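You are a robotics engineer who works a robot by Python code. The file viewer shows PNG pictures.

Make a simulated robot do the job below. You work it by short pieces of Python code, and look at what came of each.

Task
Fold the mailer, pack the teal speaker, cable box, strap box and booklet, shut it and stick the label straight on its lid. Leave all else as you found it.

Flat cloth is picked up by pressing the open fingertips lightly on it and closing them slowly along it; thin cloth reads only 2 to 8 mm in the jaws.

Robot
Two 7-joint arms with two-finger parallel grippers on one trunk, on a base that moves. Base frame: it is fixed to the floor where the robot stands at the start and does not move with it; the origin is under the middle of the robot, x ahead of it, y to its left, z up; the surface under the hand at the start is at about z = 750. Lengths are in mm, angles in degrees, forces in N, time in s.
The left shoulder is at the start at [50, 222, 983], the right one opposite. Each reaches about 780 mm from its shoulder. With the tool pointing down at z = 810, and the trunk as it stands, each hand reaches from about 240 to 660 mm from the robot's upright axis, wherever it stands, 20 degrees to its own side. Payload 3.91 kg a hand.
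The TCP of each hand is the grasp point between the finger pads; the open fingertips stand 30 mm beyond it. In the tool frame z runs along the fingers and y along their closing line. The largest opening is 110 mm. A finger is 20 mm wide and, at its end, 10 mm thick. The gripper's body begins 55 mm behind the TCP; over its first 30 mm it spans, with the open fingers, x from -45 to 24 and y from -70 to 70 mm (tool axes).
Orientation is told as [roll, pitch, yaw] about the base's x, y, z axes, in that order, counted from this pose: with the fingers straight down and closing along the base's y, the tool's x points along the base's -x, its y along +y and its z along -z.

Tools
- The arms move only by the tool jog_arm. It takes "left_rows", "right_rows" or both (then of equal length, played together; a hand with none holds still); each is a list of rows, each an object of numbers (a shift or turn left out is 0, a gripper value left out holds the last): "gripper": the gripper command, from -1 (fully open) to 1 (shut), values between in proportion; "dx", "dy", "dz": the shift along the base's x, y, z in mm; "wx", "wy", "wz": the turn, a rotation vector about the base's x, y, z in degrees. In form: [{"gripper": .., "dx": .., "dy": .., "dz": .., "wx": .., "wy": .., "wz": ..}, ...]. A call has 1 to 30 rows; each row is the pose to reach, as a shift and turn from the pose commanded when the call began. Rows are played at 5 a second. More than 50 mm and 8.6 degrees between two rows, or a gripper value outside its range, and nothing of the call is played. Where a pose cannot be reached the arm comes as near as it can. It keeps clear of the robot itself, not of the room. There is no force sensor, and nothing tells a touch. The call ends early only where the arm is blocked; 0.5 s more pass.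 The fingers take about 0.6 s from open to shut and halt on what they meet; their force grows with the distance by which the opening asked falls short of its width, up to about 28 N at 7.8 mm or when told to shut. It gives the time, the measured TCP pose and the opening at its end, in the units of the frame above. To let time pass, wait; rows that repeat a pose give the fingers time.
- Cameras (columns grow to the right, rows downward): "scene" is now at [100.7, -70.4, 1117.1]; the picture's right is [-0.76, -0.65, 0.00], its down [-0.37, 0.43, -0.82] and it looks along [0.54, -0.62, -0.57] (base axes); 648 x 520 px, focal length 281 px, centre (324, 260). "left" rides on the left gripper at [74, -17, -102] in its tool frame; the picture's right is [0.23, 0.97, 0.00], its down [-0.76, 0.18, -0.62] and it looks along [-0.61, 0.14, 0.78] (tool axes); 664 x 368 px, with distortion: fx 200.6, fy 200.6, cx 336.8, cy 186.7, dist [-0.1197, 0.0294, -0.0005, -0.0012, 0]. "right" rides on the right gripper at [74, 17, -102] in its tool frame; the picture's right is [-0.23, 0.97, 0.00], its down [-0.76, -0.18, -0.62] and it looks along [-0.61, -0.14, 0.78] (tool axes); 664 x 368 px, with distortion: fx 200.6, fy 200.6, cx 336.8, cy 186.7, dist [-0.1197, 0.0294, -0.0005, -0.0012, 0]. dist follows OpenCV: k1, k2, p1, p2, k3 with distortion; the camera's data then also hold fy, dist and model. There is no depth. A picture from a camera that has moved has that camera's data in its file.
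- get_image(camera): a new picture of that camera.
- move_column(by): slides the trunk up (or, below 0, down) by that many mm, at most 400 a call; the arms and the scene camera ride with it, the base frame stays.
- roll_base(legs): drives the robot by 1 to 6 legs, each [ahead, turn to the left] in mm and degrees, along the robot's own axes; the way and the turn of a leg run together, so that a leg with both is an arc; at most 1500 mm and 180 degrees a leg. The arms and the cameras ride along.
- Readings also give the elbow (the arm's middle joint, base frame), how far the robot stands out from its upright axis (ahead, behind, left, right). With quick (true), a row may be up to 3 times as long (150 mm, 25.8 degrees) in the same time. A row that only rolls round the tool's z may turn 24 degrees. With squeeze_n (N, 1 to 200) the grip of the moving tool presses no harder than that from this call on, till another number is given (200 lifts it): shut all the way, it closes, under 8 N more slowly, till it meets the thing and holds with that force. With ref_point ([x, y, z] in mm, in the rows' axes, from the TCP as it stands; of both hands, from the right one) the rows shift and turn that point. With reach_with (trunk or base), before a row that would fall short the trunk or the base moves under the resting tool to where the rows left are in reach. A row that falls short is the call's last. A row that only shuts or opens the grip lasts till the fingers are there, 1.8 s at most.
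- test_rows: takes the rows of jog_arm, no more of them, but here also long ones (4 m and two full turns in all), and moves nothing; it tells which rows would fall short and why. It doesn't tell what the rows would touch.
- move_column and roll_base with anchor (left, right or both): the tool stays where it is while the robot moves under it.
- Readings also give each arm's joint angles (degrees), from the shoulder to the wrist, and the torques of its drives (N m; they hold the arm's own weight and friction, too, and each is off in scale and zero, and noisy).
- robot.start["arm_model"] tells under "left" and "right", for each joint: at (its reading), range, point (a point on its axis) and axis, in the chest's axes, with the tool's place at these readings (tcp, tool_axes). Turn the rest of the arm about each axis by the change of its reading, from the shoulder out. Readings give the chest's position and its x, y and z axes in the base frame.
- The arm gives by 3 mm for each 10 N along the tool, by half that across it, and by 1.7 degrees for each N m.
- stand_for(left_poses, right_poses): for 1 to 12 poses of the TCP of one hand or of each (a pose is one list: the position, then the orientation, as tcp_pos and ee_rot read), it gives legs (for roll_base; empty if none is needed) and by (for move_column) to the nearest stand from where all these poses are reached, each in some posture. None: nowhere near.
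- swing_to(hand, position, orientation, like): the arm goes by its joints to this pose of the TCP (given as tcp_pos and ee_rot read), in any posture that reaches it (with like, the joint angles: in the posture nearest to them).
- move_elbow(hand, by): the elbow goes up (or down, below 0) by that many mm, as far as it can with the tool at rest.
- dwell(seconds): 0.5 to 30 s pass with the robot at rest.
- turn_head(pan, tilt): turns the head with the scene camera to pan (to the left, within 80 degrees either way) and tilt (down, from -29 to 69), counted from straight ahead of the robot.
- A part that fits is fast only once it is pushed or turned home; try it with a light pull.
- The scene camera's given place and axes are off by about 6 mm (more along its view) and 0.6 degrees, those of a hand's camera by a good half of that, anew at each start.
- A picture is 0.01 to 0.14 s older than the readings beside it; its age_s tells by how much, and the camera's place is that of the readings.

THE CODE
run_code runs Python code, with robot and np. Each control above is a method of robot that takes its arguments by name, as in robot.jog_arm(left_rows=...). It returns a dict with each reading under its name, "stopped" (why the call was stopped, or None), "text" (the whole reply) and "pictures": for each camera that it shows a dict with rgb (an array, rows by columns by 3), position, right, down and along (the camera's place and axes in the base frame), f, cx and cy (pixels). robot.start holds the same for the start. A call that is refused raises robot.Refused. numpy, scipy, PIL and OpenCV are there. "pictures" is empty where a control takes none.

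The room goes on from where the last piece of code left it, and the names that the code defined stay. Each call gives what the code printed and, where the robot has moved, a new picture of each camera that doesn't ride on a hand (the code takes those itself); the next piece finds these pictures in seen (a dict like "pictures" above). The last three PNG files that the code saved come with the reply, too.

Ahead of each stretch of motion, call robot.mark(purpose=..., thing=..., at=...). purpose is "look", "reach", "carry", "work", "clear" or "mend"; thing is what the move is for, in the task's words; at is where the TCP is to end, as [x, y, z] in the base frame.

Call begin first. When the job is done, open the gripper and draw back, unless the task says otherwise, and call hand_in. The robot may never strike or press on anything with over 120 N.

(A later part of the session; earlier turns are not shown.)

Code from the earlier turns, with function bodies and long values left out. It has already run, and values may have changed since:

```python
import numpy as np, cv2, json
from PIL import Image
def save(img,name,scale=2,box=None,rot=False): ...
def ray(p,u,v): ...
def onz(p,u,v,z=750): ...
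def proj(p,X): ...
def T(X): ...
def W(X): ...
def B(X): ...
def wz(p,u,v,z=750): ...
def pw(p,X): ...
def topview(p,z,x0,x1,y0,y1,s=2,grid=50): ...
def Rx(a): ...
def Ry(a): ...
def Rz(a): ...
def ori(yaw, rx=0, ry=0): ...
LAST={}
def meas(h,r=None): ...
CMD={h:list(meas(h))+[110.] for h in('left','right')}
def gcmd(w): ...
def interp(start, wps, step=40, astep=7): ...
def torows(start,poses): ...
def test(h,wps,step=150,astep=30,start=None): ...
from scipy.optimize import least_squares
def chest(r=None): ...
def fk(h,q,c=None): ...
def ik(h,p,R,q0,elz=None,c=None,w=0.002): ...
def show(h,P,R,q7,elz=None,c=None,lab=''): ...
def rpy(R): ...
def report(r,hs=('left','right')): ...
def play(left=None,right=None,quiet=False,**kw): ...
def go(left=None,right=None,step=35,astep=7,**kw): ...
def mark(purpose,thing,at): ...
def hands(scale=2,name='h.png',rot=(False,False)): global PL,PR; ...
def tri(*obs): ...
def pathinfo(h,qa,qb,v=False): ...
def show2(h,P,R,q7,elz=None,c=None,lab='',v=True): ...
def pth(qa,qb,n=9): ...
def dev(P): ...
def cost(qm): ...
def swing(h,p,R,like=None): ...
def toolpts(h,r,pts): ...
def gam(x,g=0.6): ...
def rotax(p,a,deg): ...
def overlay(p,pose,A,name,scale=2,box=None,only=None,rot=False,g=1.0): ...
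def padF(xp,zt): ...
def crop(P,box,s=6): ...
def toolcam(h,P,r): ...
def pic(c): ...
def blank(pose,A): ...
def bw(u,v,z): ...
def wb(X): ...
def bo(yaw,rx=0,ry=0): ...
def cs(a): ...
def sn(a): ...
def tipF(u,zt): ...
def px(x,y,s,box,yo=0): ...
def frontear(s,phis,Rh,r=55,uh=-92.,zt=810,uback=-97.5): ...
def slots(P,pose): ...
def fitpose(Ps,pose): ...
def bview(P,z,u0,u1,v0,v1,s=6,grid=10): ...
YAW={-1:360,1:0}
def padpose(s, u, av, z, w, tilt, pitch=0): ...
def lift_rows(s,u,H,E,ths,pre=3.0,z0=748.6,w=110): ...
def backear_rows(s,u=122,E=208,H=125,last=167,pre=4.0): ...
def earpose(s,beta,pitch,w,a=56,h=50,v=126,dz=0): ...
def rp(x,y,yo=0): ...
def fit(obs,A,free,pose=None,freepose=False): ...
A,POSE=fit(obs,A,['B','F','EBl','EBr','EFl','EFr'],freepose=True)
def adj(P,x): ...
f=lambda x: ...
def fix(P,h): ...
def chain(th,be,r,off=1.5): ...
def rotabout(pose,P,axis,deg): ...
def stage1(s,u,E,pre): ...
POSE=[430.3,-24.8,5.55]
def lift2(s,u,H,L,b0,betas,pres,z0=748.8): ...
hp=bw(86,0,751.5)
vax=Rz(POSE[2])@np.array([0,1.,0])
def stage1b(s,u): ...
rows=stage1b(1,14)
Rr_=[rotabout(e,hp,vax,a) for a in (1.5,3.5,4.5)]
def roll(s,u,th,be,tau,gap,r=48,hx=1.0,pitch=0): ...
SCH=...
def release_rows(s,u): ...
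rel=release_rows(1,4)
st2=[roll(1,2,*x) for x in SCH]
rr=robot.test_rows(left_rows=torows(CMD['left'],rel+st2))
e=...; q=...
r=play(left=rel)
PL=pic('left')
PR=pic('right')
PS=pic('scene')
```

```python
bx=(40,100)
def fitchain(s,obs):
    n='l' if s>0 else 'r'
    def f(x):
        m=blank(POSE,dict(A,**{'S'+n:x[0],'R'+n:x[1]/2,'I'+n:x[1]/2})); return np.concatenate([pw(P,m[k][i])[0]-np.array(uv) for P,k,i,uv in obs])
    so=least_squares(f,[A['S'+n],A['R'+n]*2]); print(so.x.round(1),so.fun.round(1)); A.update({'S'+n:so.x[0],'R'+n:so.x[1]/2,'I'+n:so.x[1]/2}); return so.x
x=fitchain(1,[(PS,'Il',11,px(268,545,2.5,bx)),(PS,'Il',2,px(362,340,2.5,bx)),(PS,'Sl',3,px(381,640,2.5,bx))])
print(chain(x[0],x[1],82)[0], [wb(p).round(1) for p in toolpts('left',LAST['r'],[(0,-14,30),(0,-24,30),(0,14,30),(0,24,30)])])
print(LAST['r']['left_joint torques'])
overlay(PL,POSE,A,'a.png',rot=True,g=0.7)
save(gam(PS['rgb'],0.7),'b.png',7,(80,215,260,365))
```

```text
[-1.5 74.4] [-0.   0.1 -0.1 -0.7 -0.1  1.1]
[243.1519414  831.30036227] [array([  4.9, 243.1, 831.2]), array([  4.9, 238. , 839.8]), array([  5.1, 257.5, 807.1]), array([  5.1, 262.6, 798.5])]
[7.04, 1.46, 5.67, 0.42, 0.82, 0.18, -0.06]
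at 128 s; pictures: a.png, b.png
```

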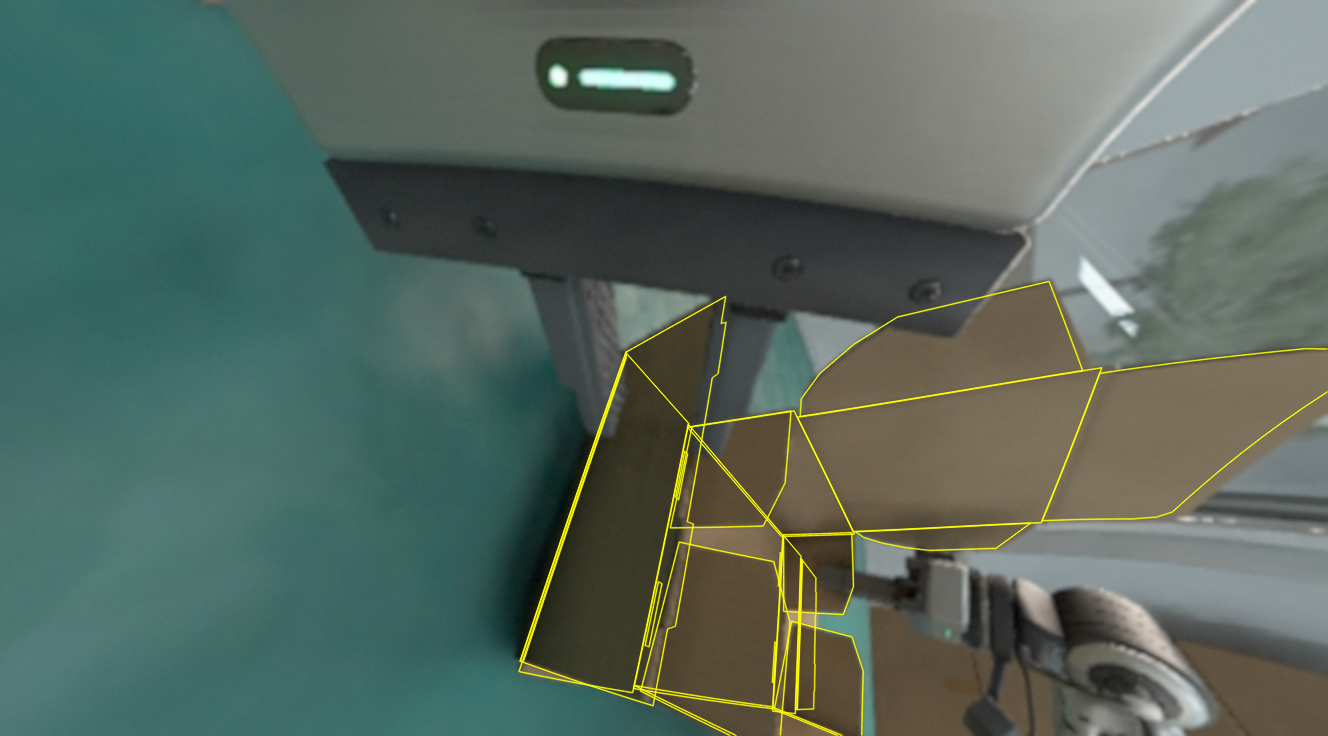

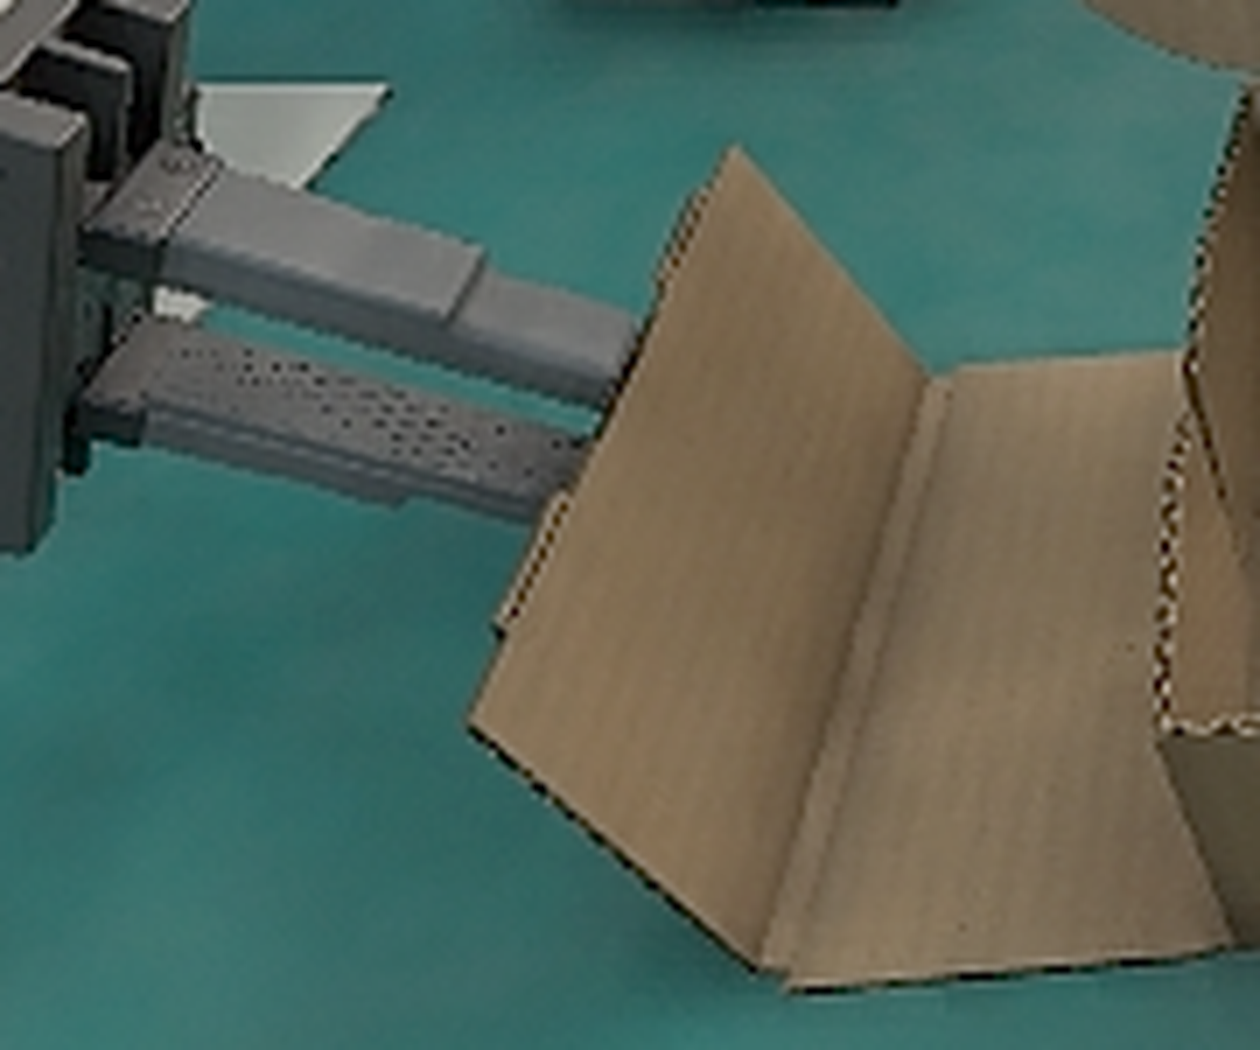

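```python
S=pic('scene'); PL=pic('left'); PR=pic('right')
save(S['rgb'],'s.png',2)
overlay(S,POSE,A,'so.png',4,box=(100,120,400,380))
save(PL['rgb'],'l.png',2)
print(YAW)
```

```text
{-1: 360, 1: 0}
at 128 s; pictures: s.png, so.png, l.png
```

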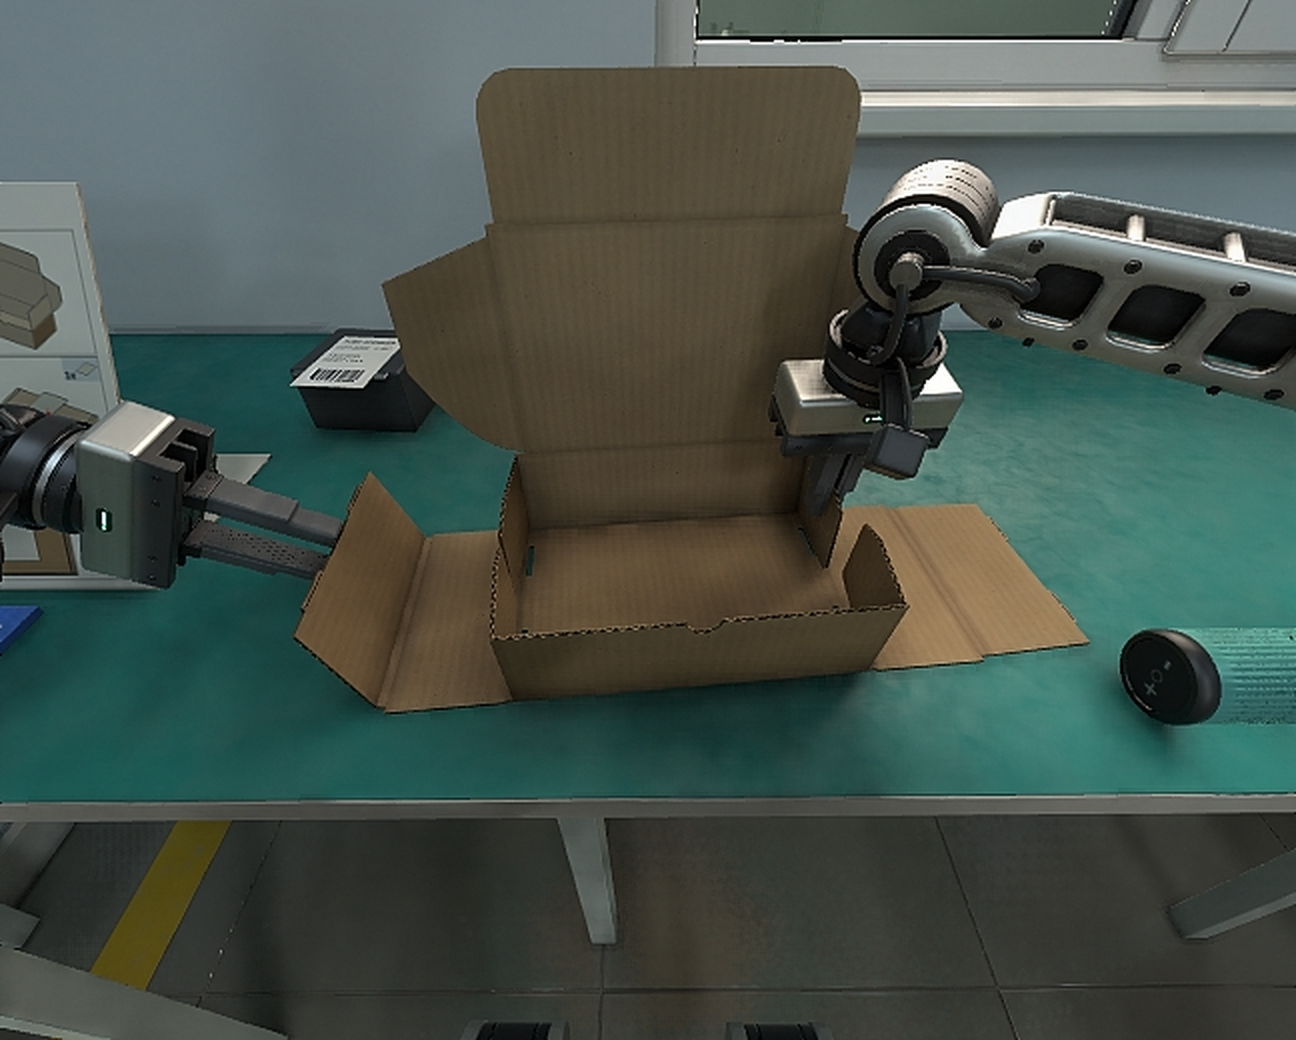

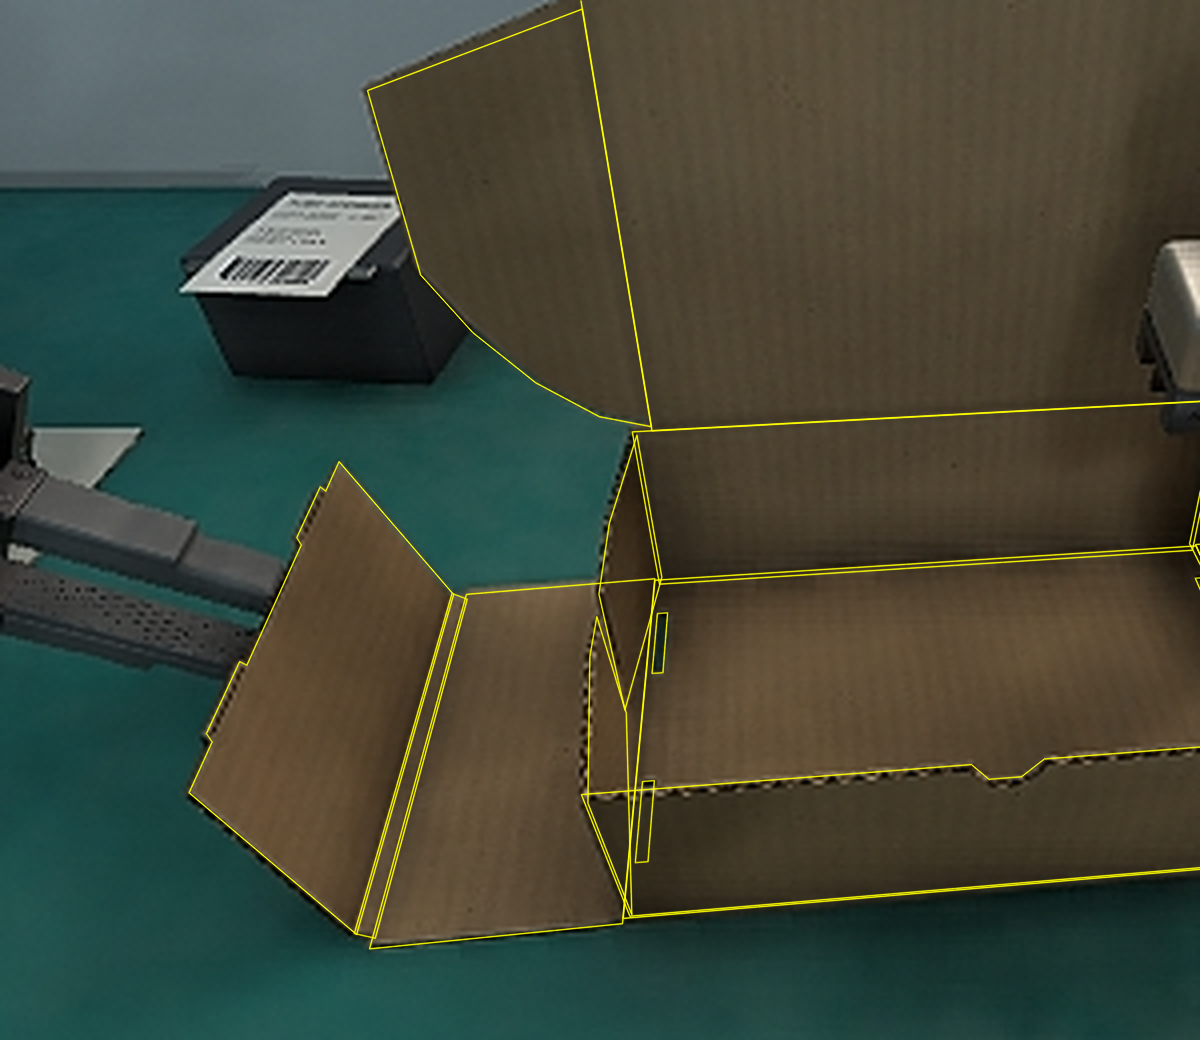

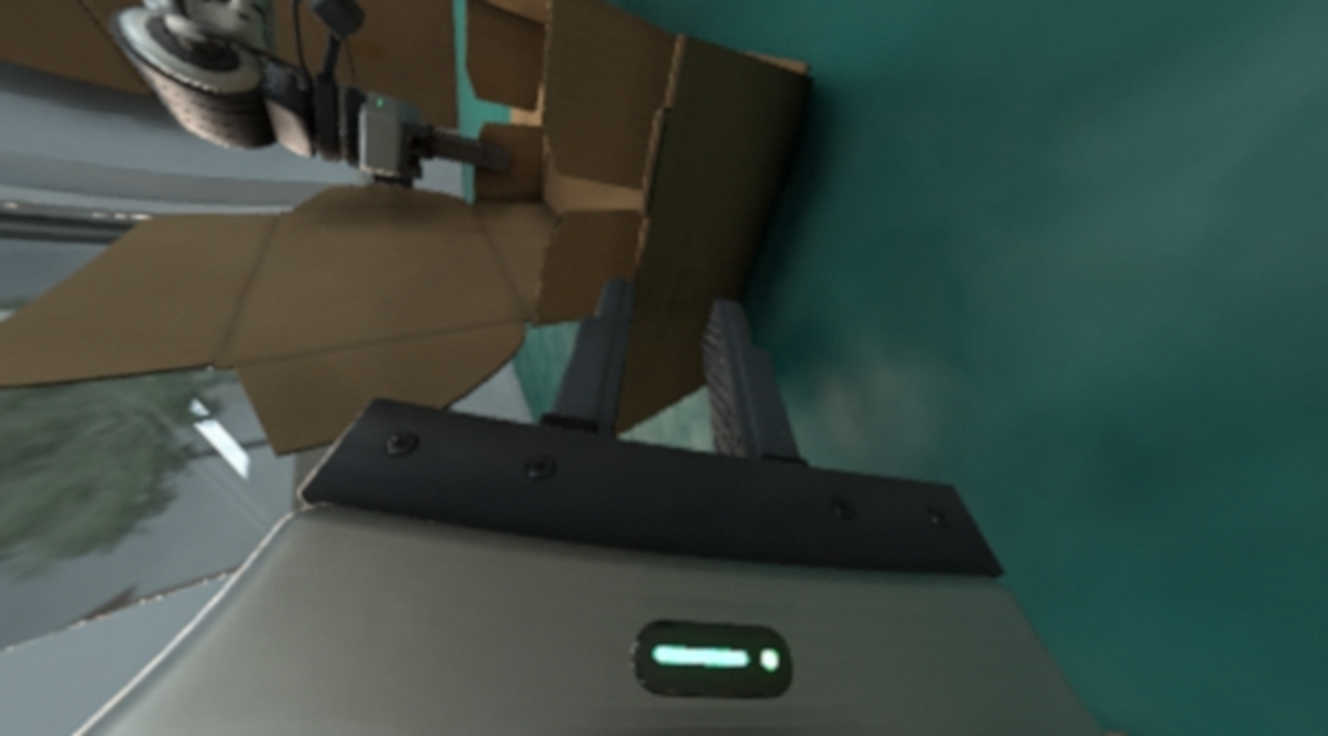

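```python
for r_ in st2: 
    p=wb(r_[0]); print(np.round(p,1), round(r_[2],1), np.round(np.degrees(np.arccos(-r_[1][2,2])),1))
print(test('left',[padpose(1,5,290,803,28,55)]))
print(LAST['r']['left_joints'] if 'left_joints' in LAST['r'] else [k for k in LAST['r']])
print([ (j['range']) for j in robot.start['arm_model']['left']['joints']] if 'joints' in robot.start['arm_model']['left'] else robot.start['arm_model']['left'].keys())
```

```text
[  2.  245.4 855.6] 44.8 56.0
[  2.  217.7 865.2] 53.0 52.0
[  2.  187.2 867.5] 58.4 47.0
[  2.  163.1 864.6] 60.4 42.0
[  2.  142.3 860.9] 60.1 35.0
[  2.  125.8 856.8] 59.2 27.0
[  2.  114.2 850.7] 57.7 20.0
[  2.  112.4 841.9] 53.8 16.0
[  2.  113.4 833.5] 46.6 12.0
[  2.  115.8 826.7] 37.1 8.0
[  2.  118.7 822.1] 26.8 4.0
every row is in reach
['stopped', 'text', 'clock', 'left_tcp_pos', 'left_ee_rot', 'left_gripper_width', 'left_joint angles', 'left_joint torques', 'left_elbow', 'right_tcp_pos', 'right_ee_rot', 'right_gripper_width', 'right_joint angles', 'right_joint torques', 'right_elbow', "left joints allow a turn about the tool's z of", 'trunk travel left (down, up)', 'robot x, y, heading', 'stands out', 'chest position', 'chest axes', 'head pan, tilt', 'pictures']
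dict_keys(['at', 'range', 'point', 'axis', 'slides', 'tcp', 'tool_axes'])
at 128 s; pictures: scene
```

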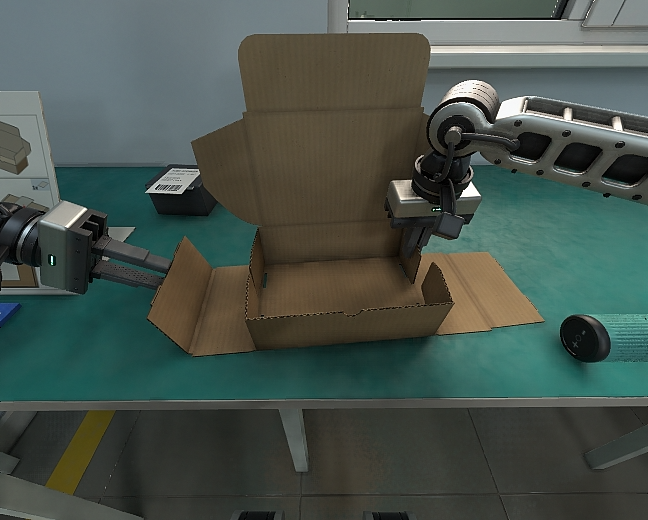

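```python
t=padpose(1,5,290,803,28,55)
mark('mend','mailer left side wall',t[0])
r=go(left=[t],step=15)
S=pic('scene'); PL=pic('left')
overlay(S,POSE,A,'so.png',4,box=(100,160,340,380))
save(PL['rgb'],'l.png',2)
```

```text
left at [406.1 279.5 833.1] err [ 0.5 -1.3  1.4] rot err [-0.1 -0.1  0. ] w 28.1 q [72, 81, -77, 101, -40, 66, -169] el [112. 516. 967.]
right at [ 483.  -143.2  826.1] err [ 1.  -1.1  4.6] rot err [ 0.  -0.6 -0.3] w 2.3 q [91, 38, -86, 99, -96, 89, -125] el [ 296. -388.  989.]
t 129.1 chest [-2.900e+00  6.000e-01  9.835e+02] stopped None
at 129 s; pictures: scene, so.png, l.png
```

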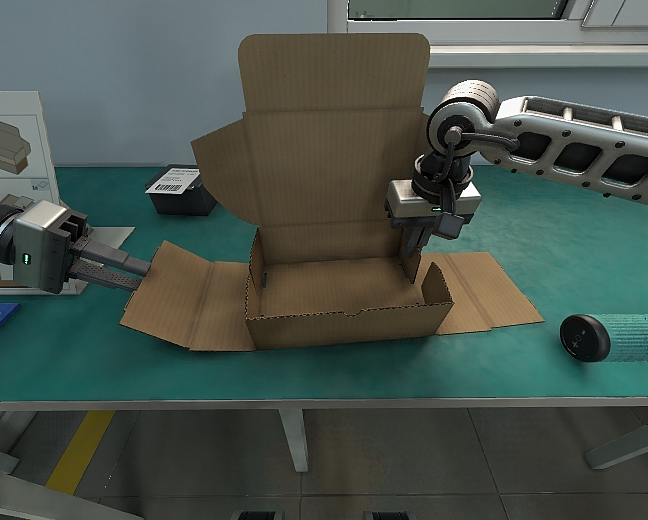

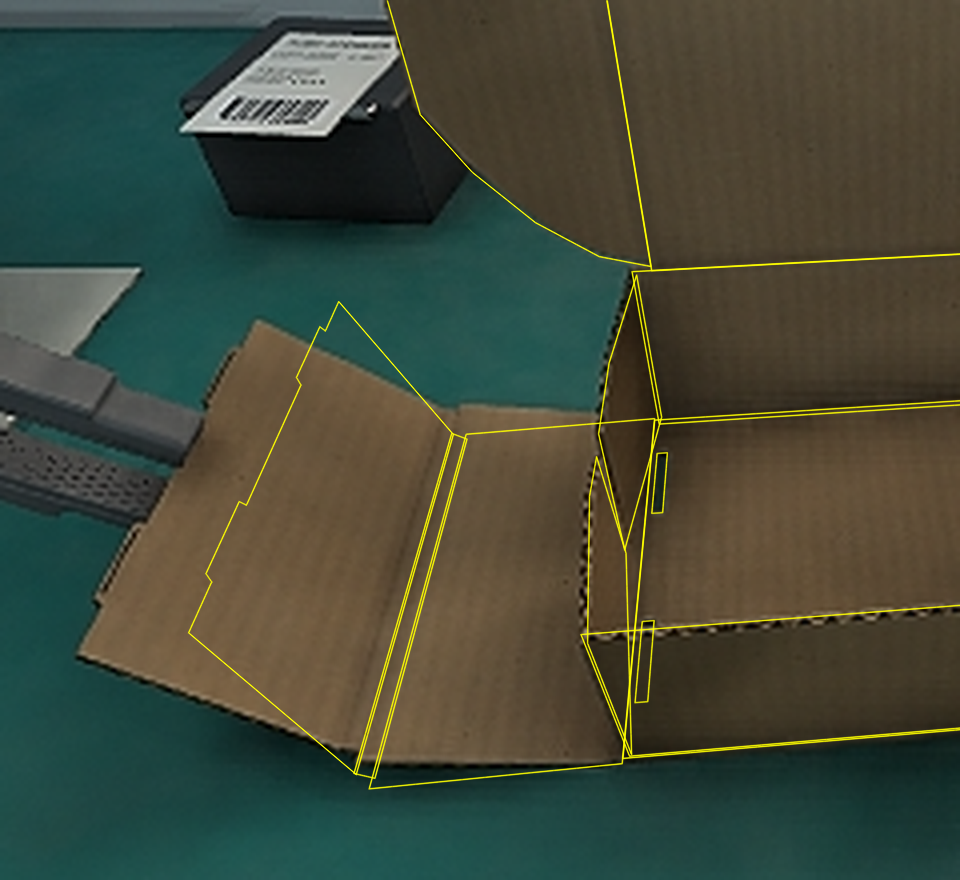

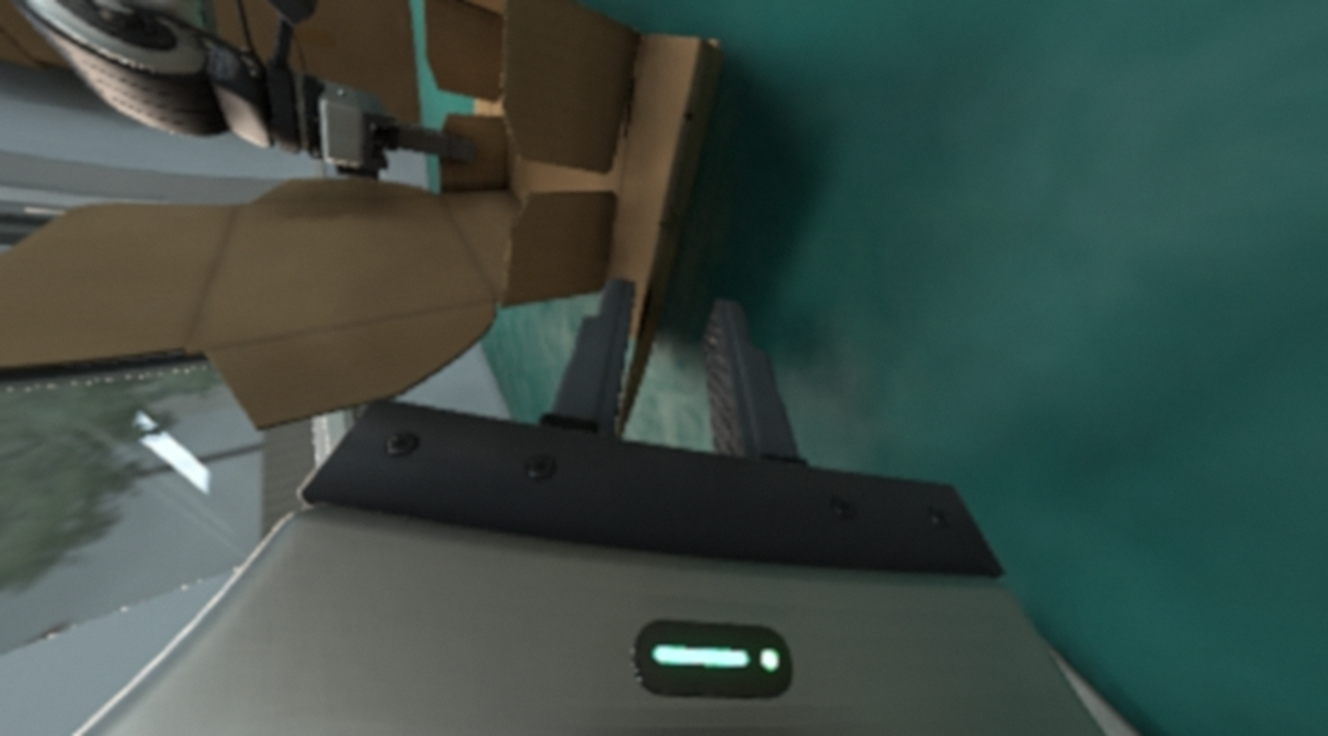

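```python
m=blank(POSE,A)
for k in ['Sl','Il']: print(k, np.round([wb(x) for x in m[k]],1))
def c2(u,v,sc=4,box=(100,160)): return (u/sc+box[0]-0.5, v/sc+box[1]-0.5)
n=len(m['Il'])
print(pw(S,m['Il']).round(1))
```

```text
Sl [[-88.  127.  752.9]
 [ 87.  127.  752.9]
 [ 87.  212.  750.7]
 [-88.  212.  750.7]]
Il [[-84.  216.3 753.8]
 [ 84.  216.3 753.8]
 [ 81.  240.4 832.2]
 [ 62.  240.4 832.2]
 [ 61.  241.3 835. ]
 [ 31.  241.3 835. ]
 [ 30.  240.4 832.2]
 [-30.  240.4 832.2]
 [-31.  241.3 835. ]
 [-61.  241.3 835. ]
 [-62.  240.4 832.2]
 [-81.  240.4 832.2]]
[[188.4 353. ]
 [212.7 268. ]
 [184.1 234.8]
 [180.7 242.1]
 [179.3 241.1]
 [173.5 253.7]
 [174.6 255.6]
 [161.  285.7]
 [159.2 284.8]
 [150.9 302.8]
 [152.3 304.9]
 [146.5 317.6]]
at 129 s; pictures: none, as the robot has not moved
```

```python
x=fitchain(1,[(S,'Il',2,c2(259,320)),(S,'Il',11,c2(78,655)),(S,'Sl',3,c2(362,765)),(S,'Sl',2,c2(459,404))])
print(chain(x[0],x[1],82,0))
print([wb(p).round(1) for p in toolpts('left',LAST['r'],[[0,-14,30],[0,-24,30],[0,14,30]])])
overlay(S,POSE,A,'so.png',4,box=(100,160,340,380))
overlay(PL,POSE,A,'l.png',2)
```

```text
[ 8.4 36.7] [-0.7 -0.5 -0.3 -0.3 -0.9  0.1  0.2  1.5]
(array([275.25825245, 825.05035126]), array([211.09877524, 763.84487763]), array([217.35166024, 766.99153127]))
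[array([  5.4, 272.6, 827.4]), array([  5.4, 266.9, 835.6]), array([  5.4, 288.6, 804.5])]
at 129 s; pictures: so.png, l.png
```

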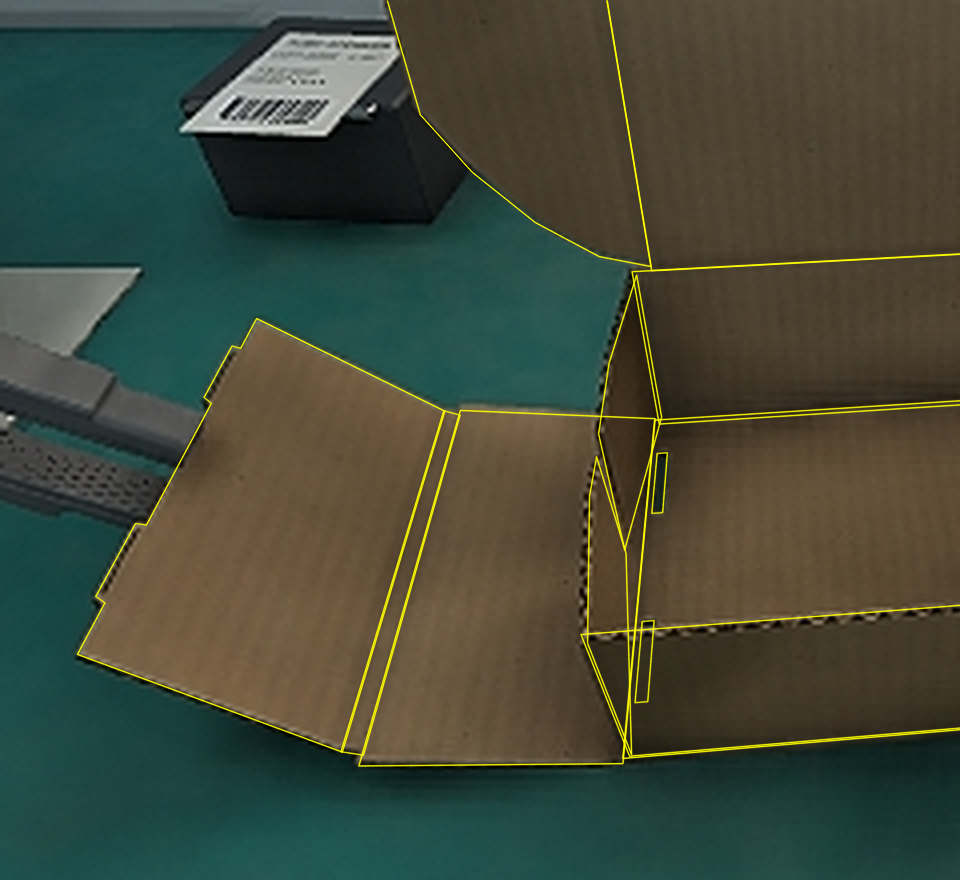

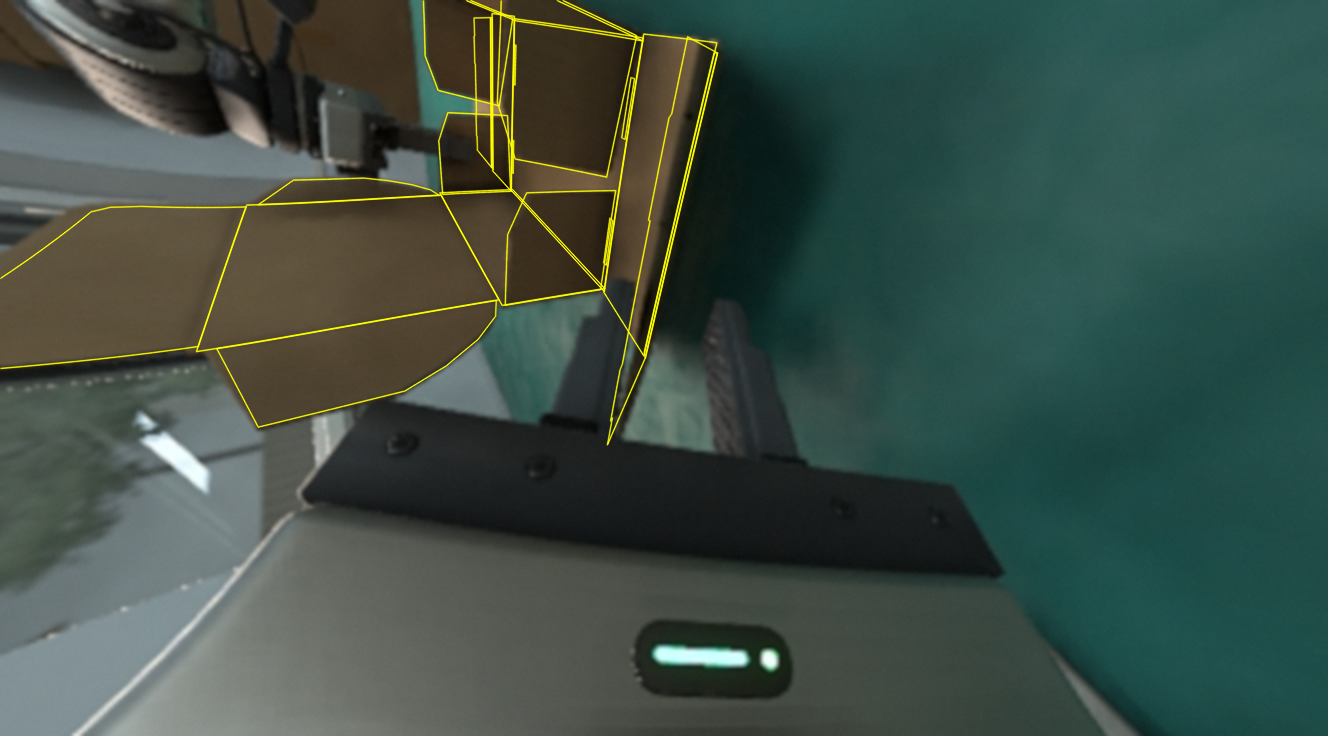

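```python
t=padpose(1,5,303,805,28,55)
mark('mend','mailer left side wall',t[0])
r=go(left=[t],step=15)
S=pic('scene'); PL=pic('left')
overlay(S,POSE,A,'so.png',4,box=(100,160,340,380))
save(PL['rgb'],'l.png',2)
```

```text
left at [404.8 292.9 834.5] err [ 0.4 -0.8  0.8] rot err [-0.1 -0.1  0. ] w 28.1 q [72, 82, -77, 99, -39, 68, -170] el [111. 514. 967.]
right at [ 483.  -143.1  826.1] err [ 1.1 -1.   4.6] rot err [ 0.  -0.6 -0.3] w 2.3 q [91, 38, -86, 99, -96, 89, -125] el [ 296. -388.  989.]
t 129.7 chest [-2.900e+00  7.000e-01  9.836e+02] stopped None
at 130 s; pictures: scene, so.png, l.png
```

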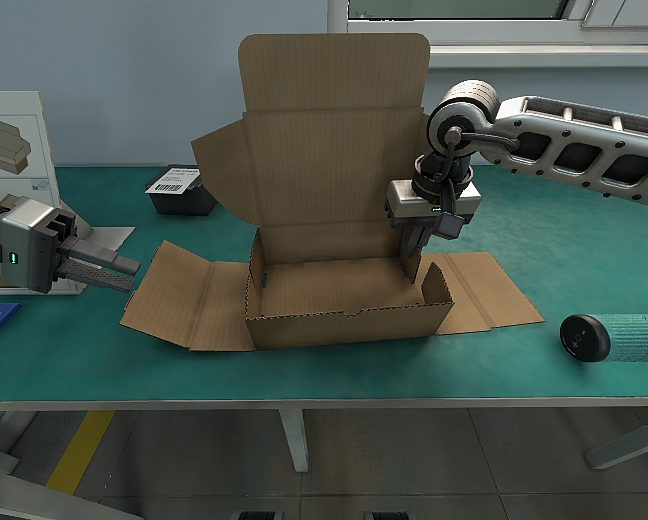

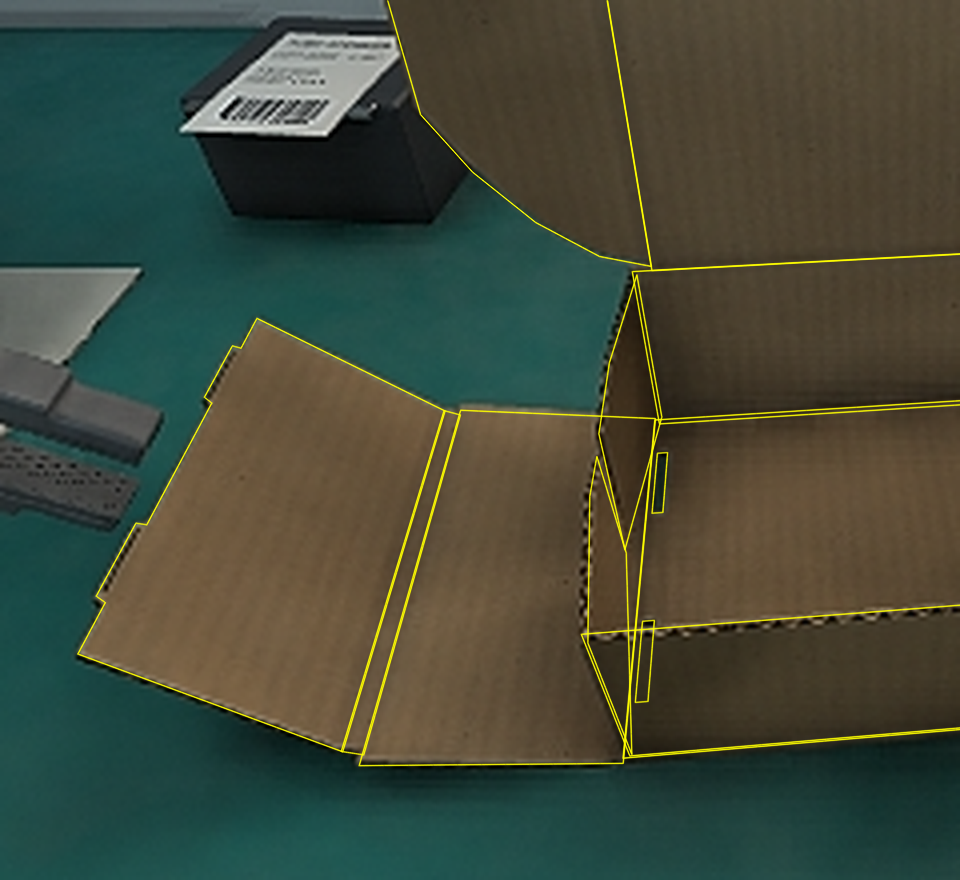

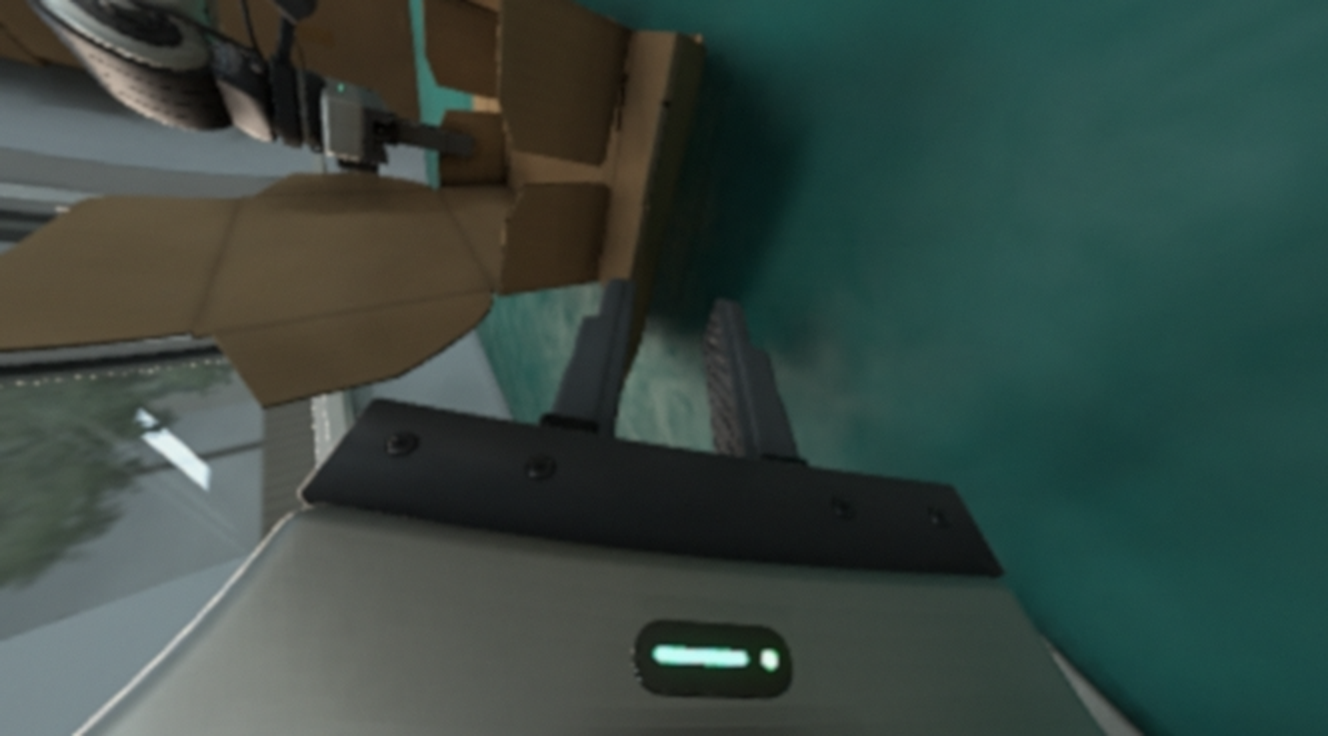

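```python
from scipy.optimize import minimize
def row2d(s,row):
    p=wb(row[0]); Rb=Rz(POSE[2]).T@row[1]; z=Rb[:,2]; t=np.degrees(np.arctan2(-s*z[1],-z[2]))
    return np.array([s*p[1],p[2],t,row[2]])
FP=np.array([(0,0),(10,0),(10,25),(15,27),(20,85),(0,85)],float)
def fingers(q):
    c=np.array([cs(q[2]),-sn(q[2])]); z=np.array([-sn(q[2]),-cs(q[2])]); T=q[:2]+30*z
    return [np.array([T+sg*(q[3]/2+a)*c-b*z for a,b in FP]) for sg in(-1,1)]+[np.array([T+a*c-b*z for a,b in[(-70,85),(70,85),(70,150),(-70,150)]])]
def cpts(th,be):
    tip,P1,P2=chain(th,be,82,0); P0=np.array([127,751.5])
    return np.vstack([np.linspace(P0,P1,86),np.linspace(P1,P2,8),np.linspace(P2,tip,83)])
def sdist(P,poly):
    d=np.full(len(P),1e9); ins=np.zeros(len(P),bool)
    for i in range(len(poly)):
        a,b=poly[i],poly[(i+1)%len(poly)]; e=b-a; t=np.clip((P-a)@e/(e@e),0,1); d=np.minimum(d,np.linalg.norm(P-a-t[:,None]*e,axis=1))
        cond=((a[1]>P[:,1])!=(b[1]>P[:,1]))&(P[:,0]<(b[0]-a[0])*(P[:,1]-a[1])/(b[1]-a[1]+1e-12)+a[0]); ins^=cond
    return np.where(ins,-d,d)
def sim2d(qs,x0,set0,kr=0.5,draw=None,sub=12):
    x=np.array(x0,float); out=[]; im=np.full((640,1500,3),255,np.uint8); k=0
    for j in range(1,len(qs)):
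        for f in np.linspace(0,1,sub+1)[1:]:
            q=qs[j-1]+(qs[j]-qs[j-1])*f; F=fingers(q)
            def E(y):
                P=cpts(*y); e=0.5*(y[0]-set0[0])**2+0.5*kr*(y[1]-set0[1])**2+3*np.sum((y-x)**2)*0.05
                for p in F: e+=1500*np.sum(np.maximum(0,1.5-sdist(P,p))**2)
                return e+1e4*max(0,-y[0])**2+1e3*max(0,y[0]-91)**2
            x=minimize(E,x,method='Nelder-Mead',options=dict(xatol=0.05,fatol=0.5,initial_simplex=[x,x+[0.7,0],x+[0,0.7]])).x
        out.append(x.copy())
        if draw:
            ox,oy=(k%6)*250,(k//6)*210; k+=1
            tr=lambda P:np.round(np.c_[ox+(P[:,0]-30)*0.75,oy+200-(P[:,1]-750)*0.75]).astype(np.int32)
            cv2.polylines(im,[tr(cpts(*x))],False,(150,90,0),2)
            for p in F: cv2.polylines(im,[tr(p)],True,(0,0,0),1)
            cv2.line(im,(ox,oy+200),(ox+240,oy+200),(0,150,0),1); cv2.polylines(im,[tr(np.array([[125,753],[125,835.]]))],False,(255,0,0),1)
    if draw: Image.fromarray(im).save(draw)
    return np.array(out)
def inpose(s,u,av,z,w,t):  # inner pad's edge at (av,z)
    return padpose(s,u,av+w*cs(t),z-w*sn(t),w,t)
def roll2(s,u,th,be,t,gap,r=48,wmax=110):
    row=roll(s,u,th,be,t-90+th,gap,r); q=row2d(s,row); 
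    Pi=fingers(q)[0][0]
    return inpose(s,u,Pi[0],Pi[1],min(wmax,row[2]),t)
SCH2=[(15,45,55,10,52,30),(22,55,55,10,50,44),(29,67,55,10,48,58),(35,80,55,10,48,66),(40,93,55,8,48,110),(45,102,54,5,48,110),(56,102,48,3,48,110),(67,102,41,2,48,110),(78,102,33,1,48,110),(86,105,25,0.5,48,110),(90,116,18,0.5,48,110),(90,131,12,0.5,48,110),(90,146,8,0.5,48,110),(90,160,4,0.5,48,110)]
rows=[inpose(1,3,287,810,20,55),inpose(1,2,266,803,18,55)]+[roll2(1,2,*a) for a in SCH2]
qs=[row2d(1,CMD['left'])]+[row2d(1,r_) for r_ in rows]
o=sim2d(qs,(8.4,36.7),(8.4,36.7),draw='sim.png')
for q,x in zip(qs[1:],o): print(q.round(1),x.round(1))
```

```text
[317.3 819.   55.   20. ] [ 8.4 36.7]
[295.7 812.8  55.   18. ] [ 9.1 37.2]
[282.4 823.3  55.   30. ] [16.2 43.4]
[267.1 834.9  55.   44. ] [24.  51.5]
[247.  840.8  55.   57.8] [31.3 63. ]
[224.3 843.2  55.   62.8] [37.7 75.7]
[204.5 840.7  55.   62.8] [36.5 95.4]
[189.8 839.4  54.   59.9] [ 40.5 104.4]
[171.6 846.2  48.   59. ] [ 52.7 103.8]
[153.1 849.8  41.   59.1] [ 64.3 103.6]
[134.4 850.6  33.   59.1] [ 76.1 103.3]
[120.3 848.1  25.   58.2] [ 84.4 106.1]
[113.4 840.6  18.   54.4] [ 88.3 116.9]
[113.4 833.5  12.   46.6] [ 88.2 131.5]
[115.8 826.7   8.   37.1] [ 87.9 146. ]
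[118.7 822.1   4.   26.8] [ 87.8 159.7]
at 130 s; pictures: sim.png
```

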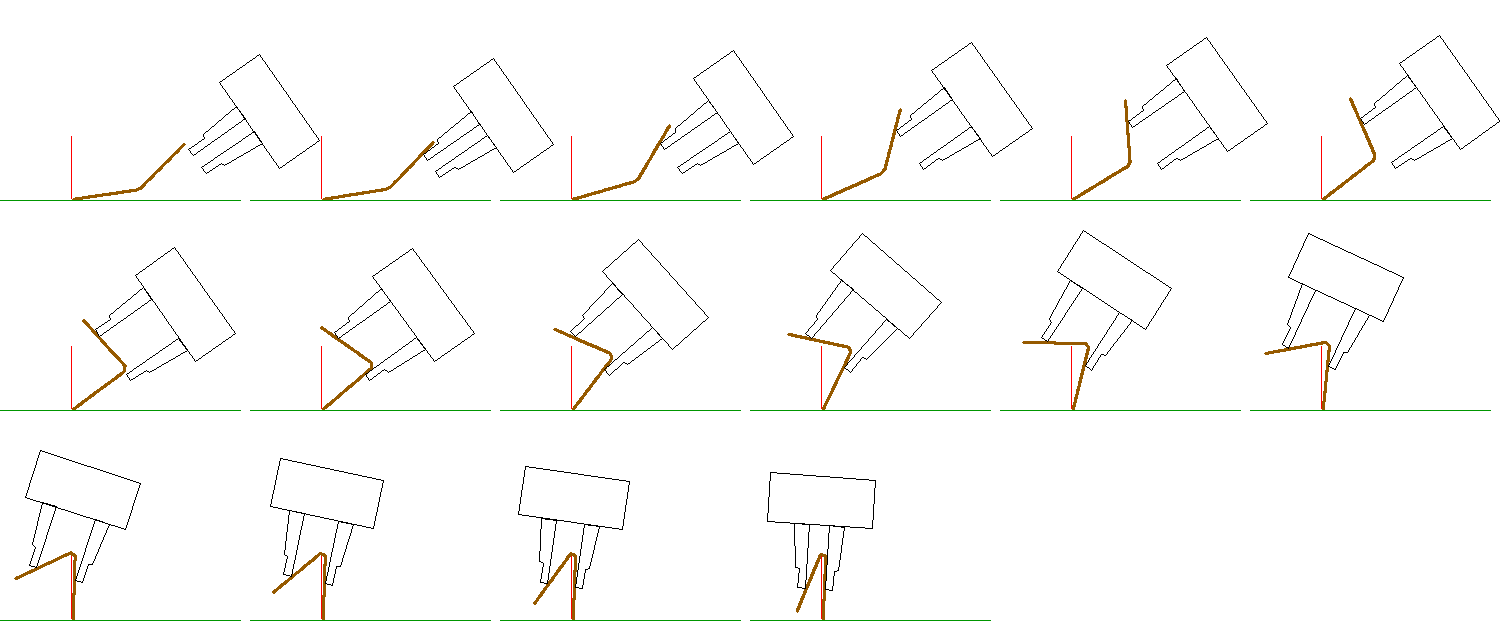

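```python
SCH2=[(15,45,55,10,52,30),(22,55,55,14,50,46),(29,67,55,16,48,62),(35,80,55,16,48,70),(40,93,55,15,48,110),(45,102,54,10,48,110),(56,102,48,4,48,110),(67,102,41,2,48,110),(78,102,33,1,48,110),(86,105,25,0.5,48,110),(90,116,18,0,48,110),(90,131,12,0,48,110),(90,146,8,0,48,110),(90,160,4,0,48,110)]
pre=[inpose(1,3,287,810,20,55),inpose(1,2,266,803,18,55)]
rows=pre+[roll2(1,2,*a) for a in SCH2]
qs=[row2d(1,CMD['left'])]+[row2d(1,r_) for r_ in rows]
for kr in (0.25,1.0): print(sim2d(qs,(8.4,36.7),(8.4,36.7),kr=kr,sub=6).round(0).tolist())
print(robot.test_rows(left_rows=torows(CMD['left'],interp(CMD['left'],rows,30,7)))['text'])
```

```text
[[8.0, 37.0], [9.0, 37.0], [14.0, 47.0], [20.0, 59.0], [23.0, 76.0], [24.0, 92.0], [29.0, 101.0], [36.0, 107.0], [52.0, 104.0], [64.0, 104.0], [76.0, 103.0], [84.0, 106.0], [89.0, 117.0], [89.0, 132.0], [89.0, 146.0], [89.0, 160.0]]
[[8.0, 37.0], [9.0, 37.0], [17.0, 41.0], [27.0, 46.0], [38.0, 50.0], [49.0, 56.0], [62.0, 56.0], [73.0, 53.0], [85.0, 47.0], [91.0, 73.0], [76.0, 103.0], [84.0, 106.0], [89.0, 117.0], [89.0, 132.0], [89.0, 146.0], [88.0, 160.0]]
every row is in reach
at 130 s; pictures: scene
```

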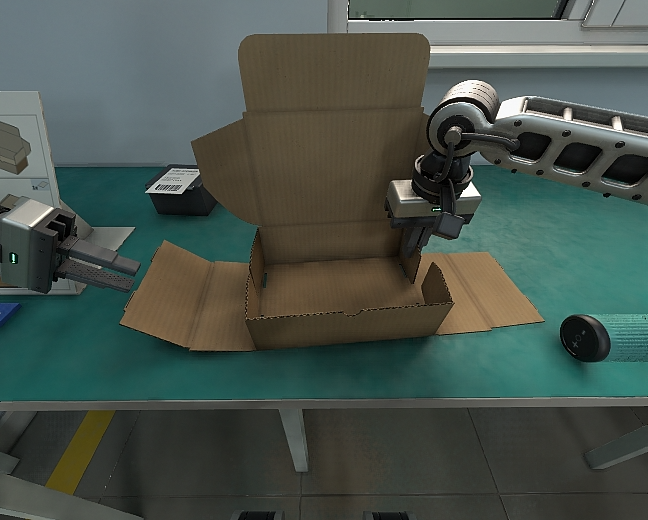

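```python
mark('work','mailer left side wall',rows[8][0])
r=play(left=interp(CMD['left'],rows[:9],30,8))
S=pic('scene'); PL=pic('left')
A.update(Sl=55,Rl=51,Il=51)
overlay(S,POSE,A,'so.png',4,box=(100,160,340,380))
overlay(PL,POSE,A,'l.png',2)
```

```text
left at [415.6 147.5 846.1] err [-0.   1.   0.3] rot err [-0.  -0.  -0.2] w 60.7 q [83, 65, -83, 112, -59, 55, -138] el [193. 488. 967.]
right at [ 483.  -143.1  826.1] err [ 1.1 -1.   4.6] rot err [ 0.  -0.6 -0.3] w 2.3 q [91, 38, -86, 99, -96, 89, -125] el [ 292. -389.  986.]
t 132.0 chest [ -2.7   1.6 979.6] stopped None
at 132 s; pictures: scene, so.png, l.png
```

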